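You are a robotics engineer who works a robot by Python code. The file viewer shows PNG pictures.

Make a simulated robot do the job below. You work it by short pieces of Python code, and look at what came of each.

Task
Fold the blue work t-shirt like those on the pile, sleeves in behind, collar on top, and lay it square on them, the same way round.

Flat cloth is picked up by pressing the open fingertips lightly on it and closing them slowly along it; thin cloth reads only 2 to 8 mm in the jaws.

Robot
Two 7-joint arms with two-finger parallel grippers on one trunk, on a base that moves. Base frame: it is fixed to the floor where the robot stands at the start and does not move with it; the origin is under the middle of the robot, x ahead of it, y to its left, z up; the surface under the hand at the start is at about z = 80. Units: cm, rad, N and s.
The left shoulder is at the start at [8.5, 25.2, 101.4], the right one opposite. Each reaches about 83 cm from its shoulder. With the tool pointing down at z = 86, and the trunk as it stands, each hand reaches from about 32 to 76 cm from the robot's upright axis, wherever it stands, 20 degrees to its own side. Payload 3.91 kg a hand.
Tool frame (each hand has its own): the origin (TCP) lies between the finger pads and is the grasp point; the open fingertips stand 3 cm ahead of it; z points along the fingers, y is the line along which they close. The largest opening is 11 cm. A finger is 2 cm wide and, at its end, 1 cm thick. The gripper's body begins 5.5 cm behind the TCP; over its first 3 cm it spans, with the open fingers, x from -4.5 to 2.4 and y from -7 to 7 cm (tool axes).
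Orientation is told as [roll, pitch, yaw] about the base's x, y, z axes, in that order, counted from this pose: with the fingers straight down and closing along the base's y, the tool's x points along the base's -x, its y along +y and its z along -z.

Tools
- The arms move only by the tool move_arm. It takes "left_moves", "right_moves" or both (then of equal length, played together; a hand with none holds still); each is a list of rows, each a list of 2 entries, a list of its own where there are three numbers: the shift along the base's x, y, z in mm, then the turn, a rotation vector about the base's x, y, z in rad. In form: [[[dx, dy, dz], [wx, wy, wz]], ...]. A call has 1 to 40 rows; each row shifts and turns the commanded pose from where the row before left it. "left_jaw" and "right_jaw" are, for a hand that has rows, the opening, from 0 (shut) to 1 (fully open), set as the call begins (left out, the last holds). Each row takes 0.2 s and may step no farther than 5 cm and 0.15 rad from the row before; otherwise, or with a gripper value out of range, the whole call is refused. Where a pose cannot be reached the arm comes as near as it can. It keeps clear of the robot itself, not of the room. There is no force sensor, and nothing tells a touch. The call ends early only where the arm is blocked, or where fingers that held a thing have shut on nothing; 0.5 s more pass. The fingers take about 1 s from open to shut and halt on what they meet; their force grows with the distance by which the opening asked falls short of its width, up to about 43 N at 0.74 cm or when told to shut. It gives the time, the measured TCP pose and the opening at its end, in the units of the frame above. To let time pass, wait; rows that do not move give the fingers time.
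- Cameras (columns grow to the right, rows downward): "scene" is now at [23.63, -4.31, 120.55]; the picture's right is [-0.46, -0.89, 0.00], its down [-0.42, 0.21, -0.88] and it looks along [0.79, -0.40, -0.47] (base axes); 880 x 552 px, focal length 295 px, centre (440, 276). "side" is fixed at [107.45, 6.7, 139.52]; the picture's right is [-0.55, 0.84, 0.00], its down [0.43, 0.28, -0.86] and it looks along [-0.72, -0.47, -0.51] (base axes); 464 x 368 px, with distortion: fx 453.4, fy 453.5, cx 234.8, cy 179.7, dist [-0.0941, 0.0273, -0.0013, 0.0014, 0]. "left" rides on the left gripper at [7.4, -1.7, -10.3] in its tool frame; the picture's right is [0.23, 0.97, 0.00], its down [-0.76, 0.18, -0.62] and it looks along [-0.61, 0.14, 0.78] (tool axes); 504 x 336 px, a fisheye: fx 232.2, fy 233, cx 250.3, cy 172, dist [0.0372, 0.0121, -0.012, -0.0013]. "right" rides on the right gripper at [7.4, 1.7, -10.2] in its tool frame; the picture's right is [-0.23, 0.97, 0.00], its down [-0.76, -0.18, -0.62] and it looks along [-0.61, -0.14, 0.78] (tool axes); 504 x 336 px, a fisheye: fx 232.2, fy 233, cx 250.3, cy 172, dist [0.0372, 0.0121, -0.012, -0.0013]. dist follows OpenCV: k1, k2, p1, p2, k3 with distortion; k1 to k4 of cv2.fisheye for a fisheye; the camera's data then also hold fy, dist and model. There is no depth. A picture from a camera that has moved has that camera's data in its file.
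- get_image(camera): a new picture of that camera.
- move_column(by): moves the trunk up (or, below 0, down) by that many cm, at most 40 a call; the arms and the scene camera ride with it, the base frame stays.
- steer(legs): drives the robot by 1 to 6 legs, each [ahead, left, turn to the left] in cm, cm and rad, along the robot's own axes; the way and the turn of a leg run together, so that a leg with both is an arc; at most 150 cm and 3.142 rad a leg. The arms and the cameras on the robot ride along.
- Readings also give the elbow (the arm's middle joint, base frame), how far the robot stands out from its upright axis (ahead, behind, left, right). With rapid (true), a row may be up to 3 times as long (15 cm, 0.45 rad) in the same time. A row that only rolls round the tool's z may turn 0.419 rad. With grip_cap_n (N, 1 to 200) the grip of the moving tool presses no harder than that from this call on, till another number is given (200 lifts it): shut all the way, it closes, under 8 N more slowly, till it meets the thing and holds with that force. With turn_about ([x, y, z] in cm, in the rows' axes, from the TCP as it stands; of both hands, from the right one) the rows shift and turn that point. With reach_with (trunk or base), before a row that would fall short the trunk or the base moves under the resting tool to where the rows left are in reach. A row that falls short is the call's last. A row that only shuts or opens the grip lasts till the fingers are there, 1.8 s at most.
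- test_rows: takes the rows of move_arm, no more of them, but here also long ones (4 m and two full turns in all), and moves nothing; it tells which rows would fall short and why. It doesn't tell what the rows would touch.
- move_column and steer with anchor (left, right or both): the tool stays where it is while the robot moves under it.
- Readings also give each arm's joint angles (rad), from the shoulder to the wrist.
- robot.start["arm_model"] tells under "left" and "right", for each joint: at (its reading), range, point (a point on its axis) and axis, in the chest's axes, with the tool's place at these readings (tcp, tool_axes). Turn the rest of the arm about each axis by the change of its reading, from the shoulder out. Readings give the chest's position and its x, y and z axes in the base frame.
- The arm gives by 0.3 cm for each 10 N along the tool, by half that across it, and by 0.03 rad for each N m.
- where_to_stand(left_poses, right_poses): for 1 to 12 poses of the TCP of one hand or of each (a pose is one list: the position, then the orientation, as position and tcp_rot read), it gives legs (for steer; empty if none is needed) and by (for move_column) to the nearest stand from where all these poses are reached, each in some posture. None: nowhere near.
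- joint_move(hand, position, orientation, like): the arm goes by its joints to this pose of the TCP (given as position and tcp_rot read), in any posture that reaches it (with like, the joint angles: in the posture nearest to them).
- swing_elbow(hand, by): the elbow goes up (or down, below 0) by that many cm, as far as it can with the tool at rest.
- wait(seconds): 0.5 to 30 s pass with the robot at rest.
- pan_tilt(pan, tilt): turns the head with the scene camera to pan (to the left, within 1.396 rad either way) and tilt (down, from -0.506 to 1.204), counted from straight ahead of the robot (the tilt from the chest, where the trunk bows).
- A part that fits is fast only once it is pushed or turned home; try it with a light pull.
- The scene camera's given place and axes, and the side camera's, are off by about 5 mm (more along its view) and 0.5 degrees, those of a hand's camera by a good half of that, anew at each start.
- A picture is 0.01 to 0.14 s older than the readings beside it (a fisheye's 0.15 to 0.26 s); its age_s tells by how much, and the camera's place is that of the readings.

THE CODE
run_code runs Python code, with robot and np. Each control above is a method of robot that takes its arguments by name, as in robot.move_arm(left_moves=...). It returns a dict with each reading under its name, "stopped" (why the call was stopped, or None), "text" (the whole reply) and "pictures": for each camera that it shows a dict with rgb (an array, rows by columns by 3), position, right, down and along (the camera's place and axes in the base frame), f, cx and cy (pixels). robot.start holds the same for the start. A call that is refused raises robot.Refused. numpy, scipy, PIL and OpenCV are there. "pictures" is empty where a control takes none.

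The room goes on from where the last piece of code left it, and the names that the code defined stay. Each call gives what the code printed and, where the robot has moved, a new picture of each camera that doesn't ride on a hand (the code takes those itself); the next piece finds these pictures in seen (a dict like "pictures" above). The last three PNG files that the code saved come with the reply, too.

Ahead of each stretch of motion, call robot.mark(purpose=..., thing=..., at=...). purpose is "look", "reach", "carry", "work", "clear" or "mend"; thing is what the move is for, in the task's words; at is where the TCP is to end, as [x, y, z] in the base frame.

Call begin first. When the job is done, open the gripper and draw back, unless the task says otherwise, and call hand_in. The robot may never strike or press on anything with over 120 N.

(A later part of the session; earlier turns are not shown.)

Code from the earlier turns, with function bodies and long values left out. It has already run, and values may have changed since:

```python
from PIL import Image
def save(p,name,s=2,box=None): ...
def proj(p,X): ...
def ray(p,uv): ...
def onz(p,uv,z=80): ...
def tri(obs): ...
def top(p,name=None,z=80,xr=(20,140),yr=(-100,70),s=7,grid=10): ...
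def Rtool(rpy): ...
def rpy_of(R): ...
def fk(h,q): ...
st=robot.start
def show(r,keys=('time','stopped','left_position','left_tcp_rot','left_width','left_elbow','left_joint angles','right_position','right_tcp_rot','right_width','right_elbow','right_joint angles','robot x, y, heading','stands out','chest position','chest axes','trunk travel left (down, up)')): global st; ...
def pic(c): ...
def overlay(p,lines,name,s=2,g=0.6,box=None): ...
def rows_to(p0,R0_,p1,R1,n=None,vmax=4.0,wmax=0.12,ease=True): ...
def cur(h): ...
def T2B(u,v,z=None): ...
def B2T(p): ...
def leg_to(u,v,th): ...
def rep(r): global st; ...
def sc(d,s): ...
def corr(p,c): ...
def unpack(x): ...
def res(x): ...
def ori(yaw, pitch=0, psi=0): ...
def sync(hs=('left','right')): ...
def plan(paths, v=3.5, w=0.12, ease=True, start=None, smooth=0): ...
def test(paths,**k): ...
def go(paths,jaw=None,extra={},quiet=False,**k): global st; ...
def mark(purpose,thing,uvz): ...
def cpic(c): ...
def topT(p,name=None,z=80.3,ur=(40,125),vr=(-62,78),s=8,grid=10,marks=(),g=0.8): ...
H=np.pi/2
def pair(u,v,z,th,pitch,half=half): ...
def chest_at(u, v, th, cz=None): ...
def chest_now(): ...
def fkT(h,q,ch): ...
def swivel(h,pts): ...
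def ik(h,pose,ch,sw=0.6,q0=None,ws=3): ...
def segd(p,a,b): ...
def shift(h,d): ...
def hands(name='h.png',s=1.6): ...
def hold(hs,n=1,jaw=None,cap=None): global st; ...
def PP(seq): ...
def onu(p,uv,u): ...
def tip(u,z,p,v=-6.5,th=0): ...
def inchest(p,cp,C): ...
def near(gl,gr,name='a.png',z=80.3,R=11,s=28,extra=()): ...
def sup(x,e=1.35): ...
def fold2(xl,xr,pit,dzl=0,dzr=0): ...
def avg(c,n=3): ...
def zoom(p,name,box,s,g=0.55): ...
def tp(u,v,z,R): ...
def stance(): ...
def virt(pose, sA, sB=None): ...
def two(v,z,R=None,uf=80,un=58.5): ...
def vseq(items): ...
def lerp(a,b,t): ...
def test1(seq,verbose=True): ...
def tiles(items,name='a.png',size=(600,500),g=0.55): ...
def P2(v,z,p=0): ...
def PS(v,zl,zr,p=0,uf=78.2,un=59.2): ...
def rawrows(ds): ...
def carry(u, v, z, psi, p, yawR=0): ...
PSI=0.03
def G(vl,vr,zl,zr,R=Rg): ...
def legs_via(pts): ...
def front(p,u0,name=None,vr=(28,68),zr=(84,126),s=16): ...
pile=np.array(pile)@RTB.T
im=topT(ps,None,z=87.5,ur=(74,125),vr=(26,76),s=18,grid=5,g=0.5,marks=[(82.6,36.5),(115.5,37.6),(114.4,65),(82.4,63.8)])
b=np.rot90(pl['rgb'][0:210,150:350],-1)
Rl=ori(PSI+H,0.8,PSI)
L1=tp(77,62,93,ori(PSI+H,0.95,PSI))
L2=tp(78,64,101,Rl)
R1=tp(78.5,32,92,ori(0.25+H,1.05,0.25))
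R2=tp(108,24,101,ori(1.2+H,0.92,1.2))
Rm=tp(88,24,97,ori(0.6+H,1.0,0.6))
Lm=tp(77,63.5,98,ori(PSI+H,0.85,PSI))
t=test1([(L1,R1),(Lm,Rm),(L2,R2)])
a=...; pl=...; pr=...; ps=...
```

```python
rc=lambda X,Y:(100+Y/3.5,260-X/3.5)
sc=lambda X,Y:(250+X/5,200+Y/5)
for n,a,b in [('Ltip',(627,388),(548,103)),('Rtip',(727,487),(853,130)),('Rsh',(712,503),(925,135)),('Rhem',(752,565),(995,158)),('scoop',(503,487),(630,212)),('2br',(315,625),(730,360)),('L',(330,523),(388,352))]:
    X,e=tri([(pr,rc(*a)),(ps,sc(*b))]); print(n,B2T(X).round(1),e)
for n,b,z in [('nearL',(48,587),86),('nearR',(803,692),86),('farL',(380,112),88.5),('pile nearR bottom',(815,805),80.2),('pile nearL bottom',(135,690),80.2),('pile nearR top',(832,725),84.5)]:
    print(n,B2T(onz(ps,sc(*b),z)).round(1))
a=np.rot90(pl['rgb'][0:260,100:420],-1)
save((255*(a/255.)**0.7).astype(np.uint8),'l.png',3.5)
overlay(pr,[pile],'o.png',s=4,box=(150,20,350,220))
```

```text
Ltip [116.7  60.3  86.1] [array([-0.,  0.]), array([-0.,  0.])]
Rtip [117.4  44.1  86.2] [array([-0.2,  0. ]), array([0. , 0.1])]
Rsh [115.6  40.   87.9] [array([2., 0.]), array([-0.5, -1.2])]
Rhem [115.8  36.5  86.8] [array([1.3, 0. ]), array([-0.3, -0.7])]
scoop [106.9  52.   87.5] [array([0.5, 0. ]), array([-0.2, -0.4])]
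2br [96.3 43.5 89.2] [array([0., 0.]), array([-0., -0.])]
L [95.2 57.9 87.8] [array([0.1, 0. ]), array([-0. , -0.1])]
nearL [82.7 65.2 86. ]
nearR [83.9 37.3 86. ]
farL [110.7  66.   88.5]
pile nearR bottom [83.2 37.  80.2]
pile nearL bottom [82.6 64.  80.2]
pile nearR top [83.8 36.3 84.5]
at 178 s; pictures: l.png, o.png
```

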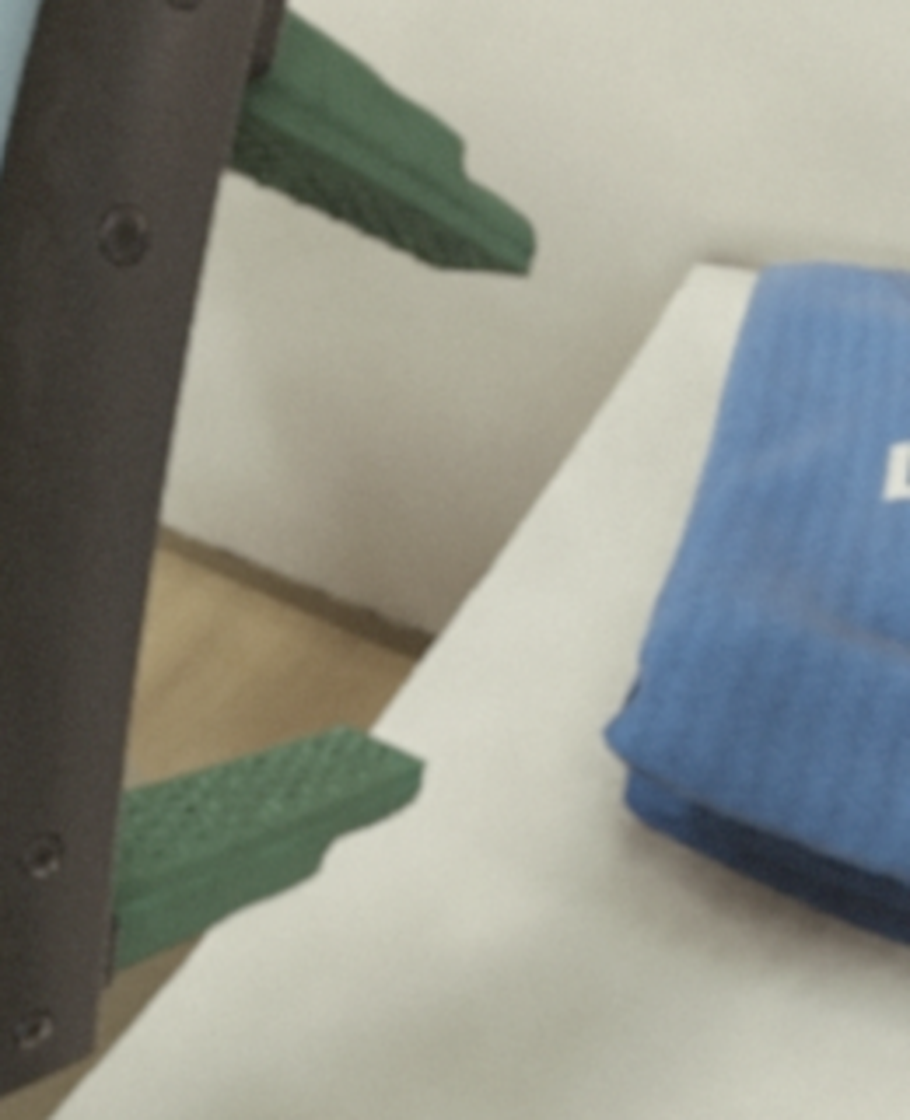

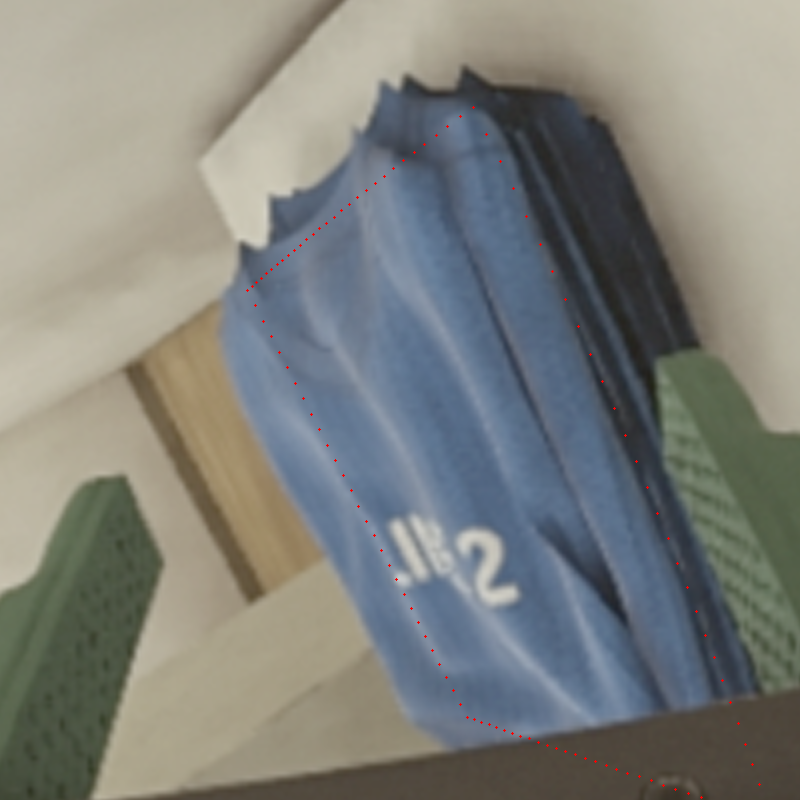

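```python
def onv(p,uv,v):
    d=B2T(ray(p,uv)[0]); o=B2T(p['position']); return o+d*(v-o[1])/d[1]
print('right cam',B2T(pr['position']).round(1),'left cam',B2T(pl['position']).round(1),'scene',B2T(ps['position']).round(1))
for a in [(210,530),(290,487),(360,452),(420,415),(480,388),(545,367),(580,370),(605,385)]:
    print(a,[onv(pr,rc(*a),v).round(1) for v in (61,63,65)])
print('left cam far silhouette')
for a in [(762,268),(800,263),(850,263),(905,268)]:
    print(a,[onu(pl,rc(*a),u).round(1) for u in (108,110,112)])
print('scene far sil')
for b in [(380,112),(430,104),(480,102)]:
    print(b,[onu(ps,sc(*b),u).round(1) for u in (108,110,112)])
X,e=tri([(pl,rc(606,737)),(ps,sc(48,587))]); print('nearL',B2T(X).round(1),e)
X,e=tri([(pl,rc(762,268)),(ps,sc(380,112))]); print('farL',B2T(X).round(1),e)
X,e=tri([(pl,rc(888,497)),(ps,sc(388,352))]); print('L',B2T(X).round(1),e)
zoom(pr,'z.png',(170,20,350,220),6,g=0.6)
```

```text
right cam [110.7   9.9 107.7] left cam [ 69.6  56.4 111.1] scene [ 55.9  26.8 127.9]
(210, 530) [array([86.3, 61. , 90.3]), array([85.4, 63. , 89.6]), array([84.4, 65. , 88.9])]
(290, 487) [array([93.2, 61. , 90.3]), array([92.6, 63. , 89.7]), array([91.9, 65. , 89. ])]
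(360, 452) [array([98.8, 61. , 90.3]), array([98.3, 63. , 89.6]), array([97.9, 65. , 88.9])]
(420, 415) [array([103.6,  61. ,  90.6]), array([103.3,  63. ,  90. ]), array([103.1,  65. ,  89.3])]
(480, 388) [array([108. ,  61. ,  90.4]), array([107.9,  63. ,  89.7]), array([107.8,  65. ,  89.1])]
(545, 367) [array([112.4,  61. ,  89.7]), array([112.5,  63. ,  89. ]), array([112.5,  65. ,  88.3])]
(580, 370) [array([114.4,  61. ,  88.4]), array([114.5,  63. ,  87.6]), array([114.7,  65. ,  86.9])]
(605, 385) [array([115.5,  61. ,  86.7]), array([115.7,  63. ,  85.8]), array([115.8,  65. ,  85. ])]
left cam far silhouette
(762, 268) [array([108. ,  65. ,  90.1]), array([110. ,  65.4,  89. ]), array([112. ,  65.8,  87.9])]
(800, 263) [array([108. ,  63. ,  90.7]), array([110. ,  63.3,  89.6]), array([112. ,  63.7,  88.6])]
(850, 263) [array([108. ,  60.5,  91.1]), array([110. ,  60.7,  90.1]), array([112. ,  60.9,  89.1])]
(905, 268) [array([108. ,  57.7,  91.4]), array([110. ,  57.8,  90.3]), array([112. ,  57.9,  89.3])]
scene far sil
(380, 112) [array([108. ,  64.1,  90.4]), array([110. ,  65.5,  89. ]), array([112. ,  66.9,  87.6])]
(430, 104) [array([108. ,  61.4,  91.2]), array([110. ,  62.7,  89.8]), array([112. ,  64. ,  88.4])]
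(480, 102) [array([108. ,  58.8,  91.7]), array([110. ,  60.1,  90.3]), array([112. ,  61.3,  88.9])]
nearL [80.9 62.3 89.1] [array([0.9, 0.6]), array([ 0.4, -0.6])]
farL [109.8  65.4  89.1] [array([-0.,  0.]), array([0., 0.])]
L [93.6 56.5 89.6] [array([0.8, 0.1]), array([ 0. , -0.5])]
at 178 s; pictures: z.png
```

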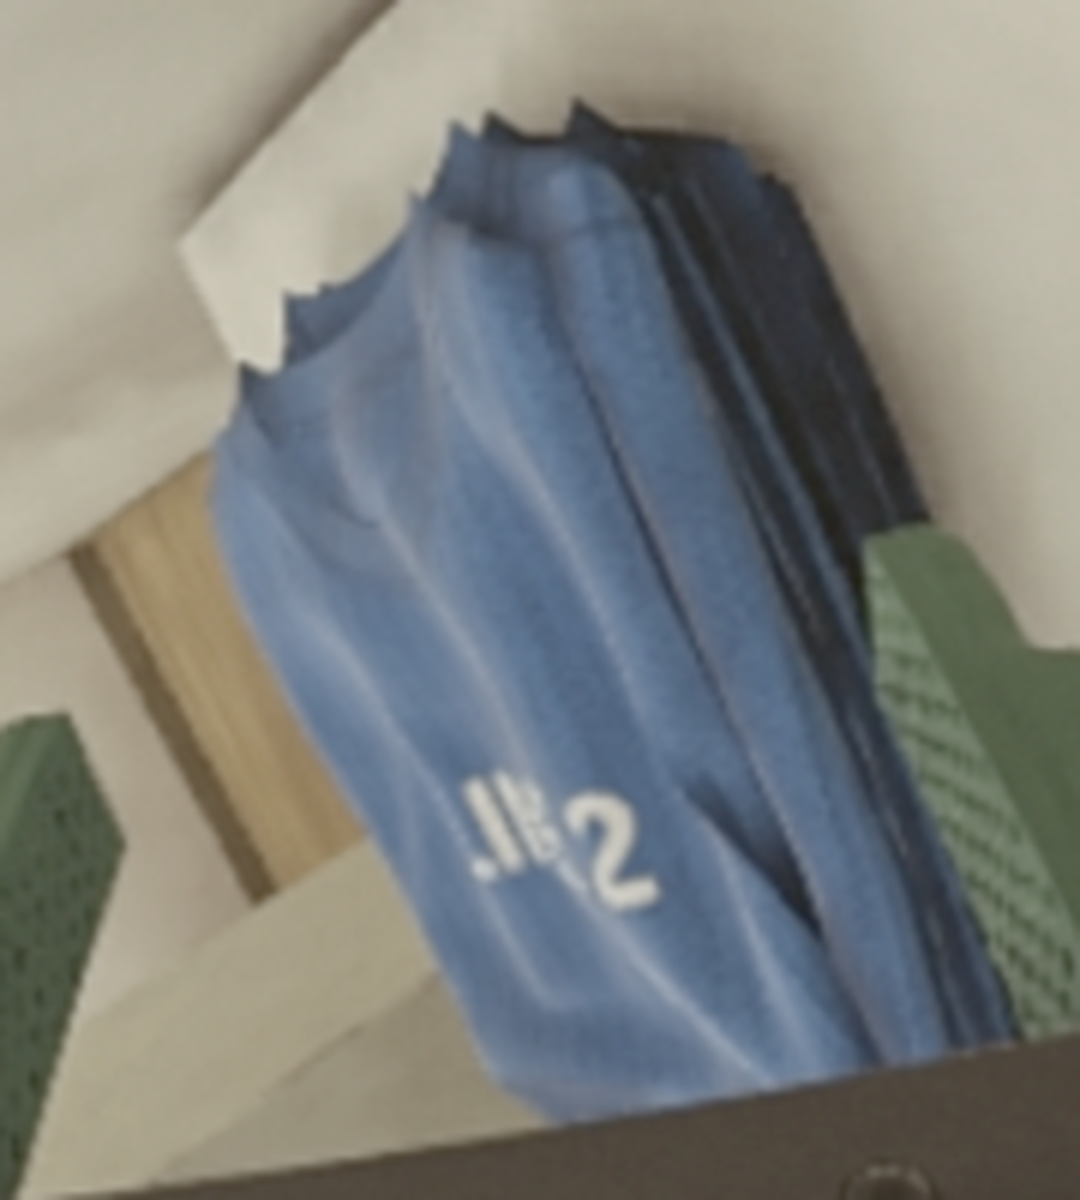

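```python
L3=tp(73,64,106,ori(PSI+H,0.8,PSI)); R3=tp(93,18,105,ori(0.8+H,0.9,0.8))
t=test1([(L3,R3)])
if 'every row' in t:
    mark("clear","blue work t-shirt",tuple(R3[0]))
    go(PP([(L3,R3)]),jaw={'left':1,'right':1},v=3.5,quiet=True)
    ps=avg('scene',5)
    zoom(ps,'a.png',(250,200,470,380),5,g=0.5)
    print(st['left_width'],st['right_width'],st['stopped'])
```

```text
every row is in reach
   left meas-cmd [-0.02  0.02 -0.03] w 11.0
   right meas-cmd [-0.06 -0.14  0.06] w 10.98
11.0 10.98 None
at 180 s; pictures: scene, side, a.png
```

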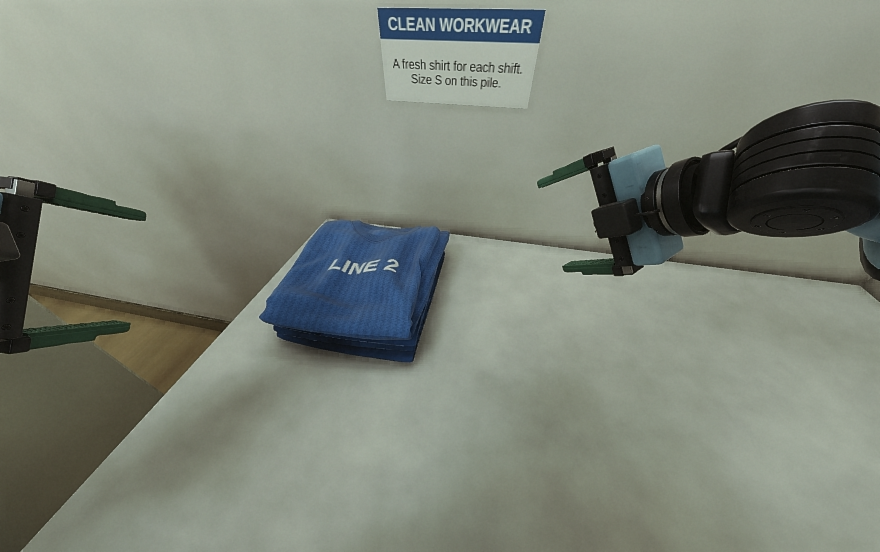

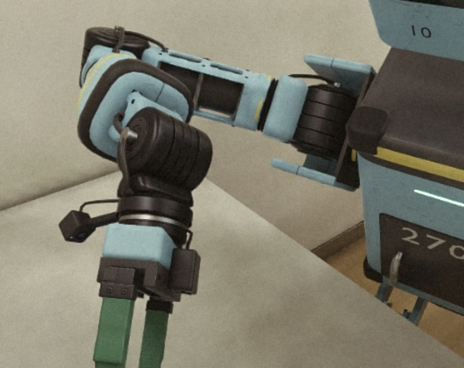

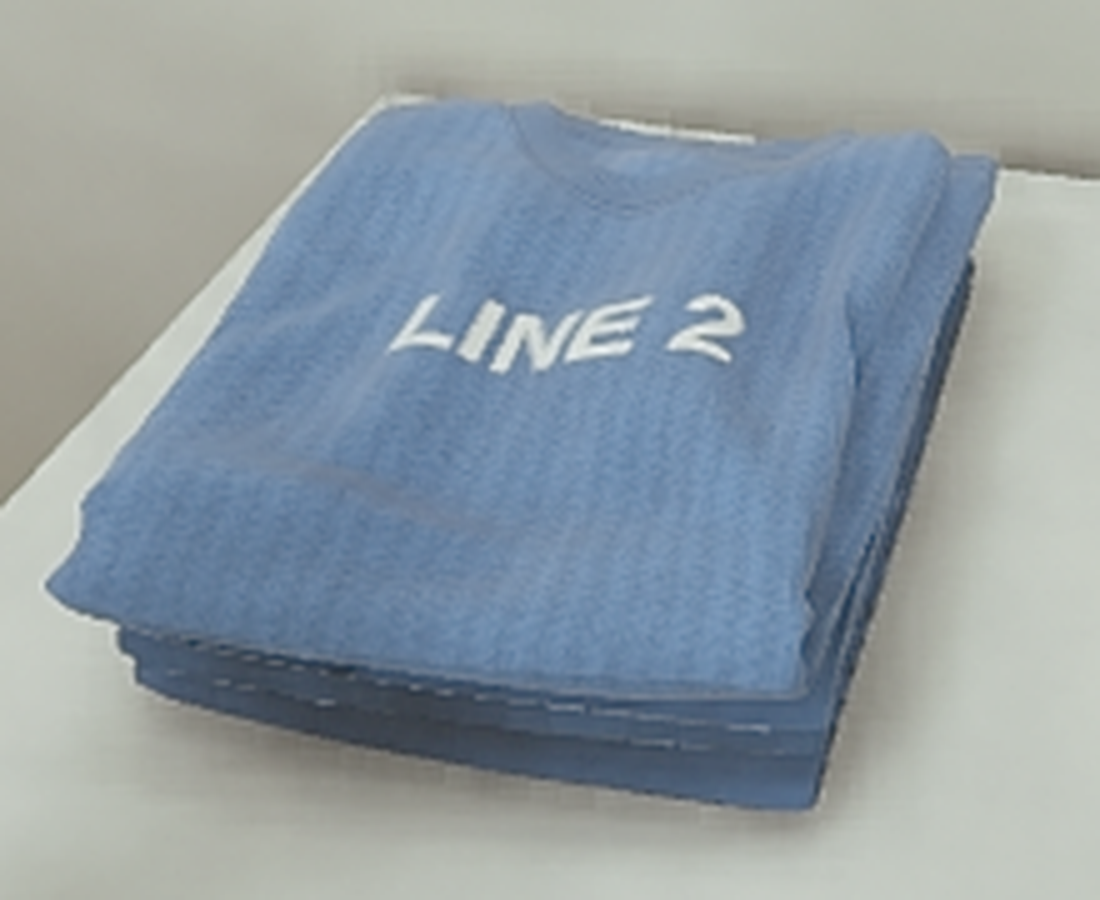

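Request:
hand_in()

```text
Handed in.
```

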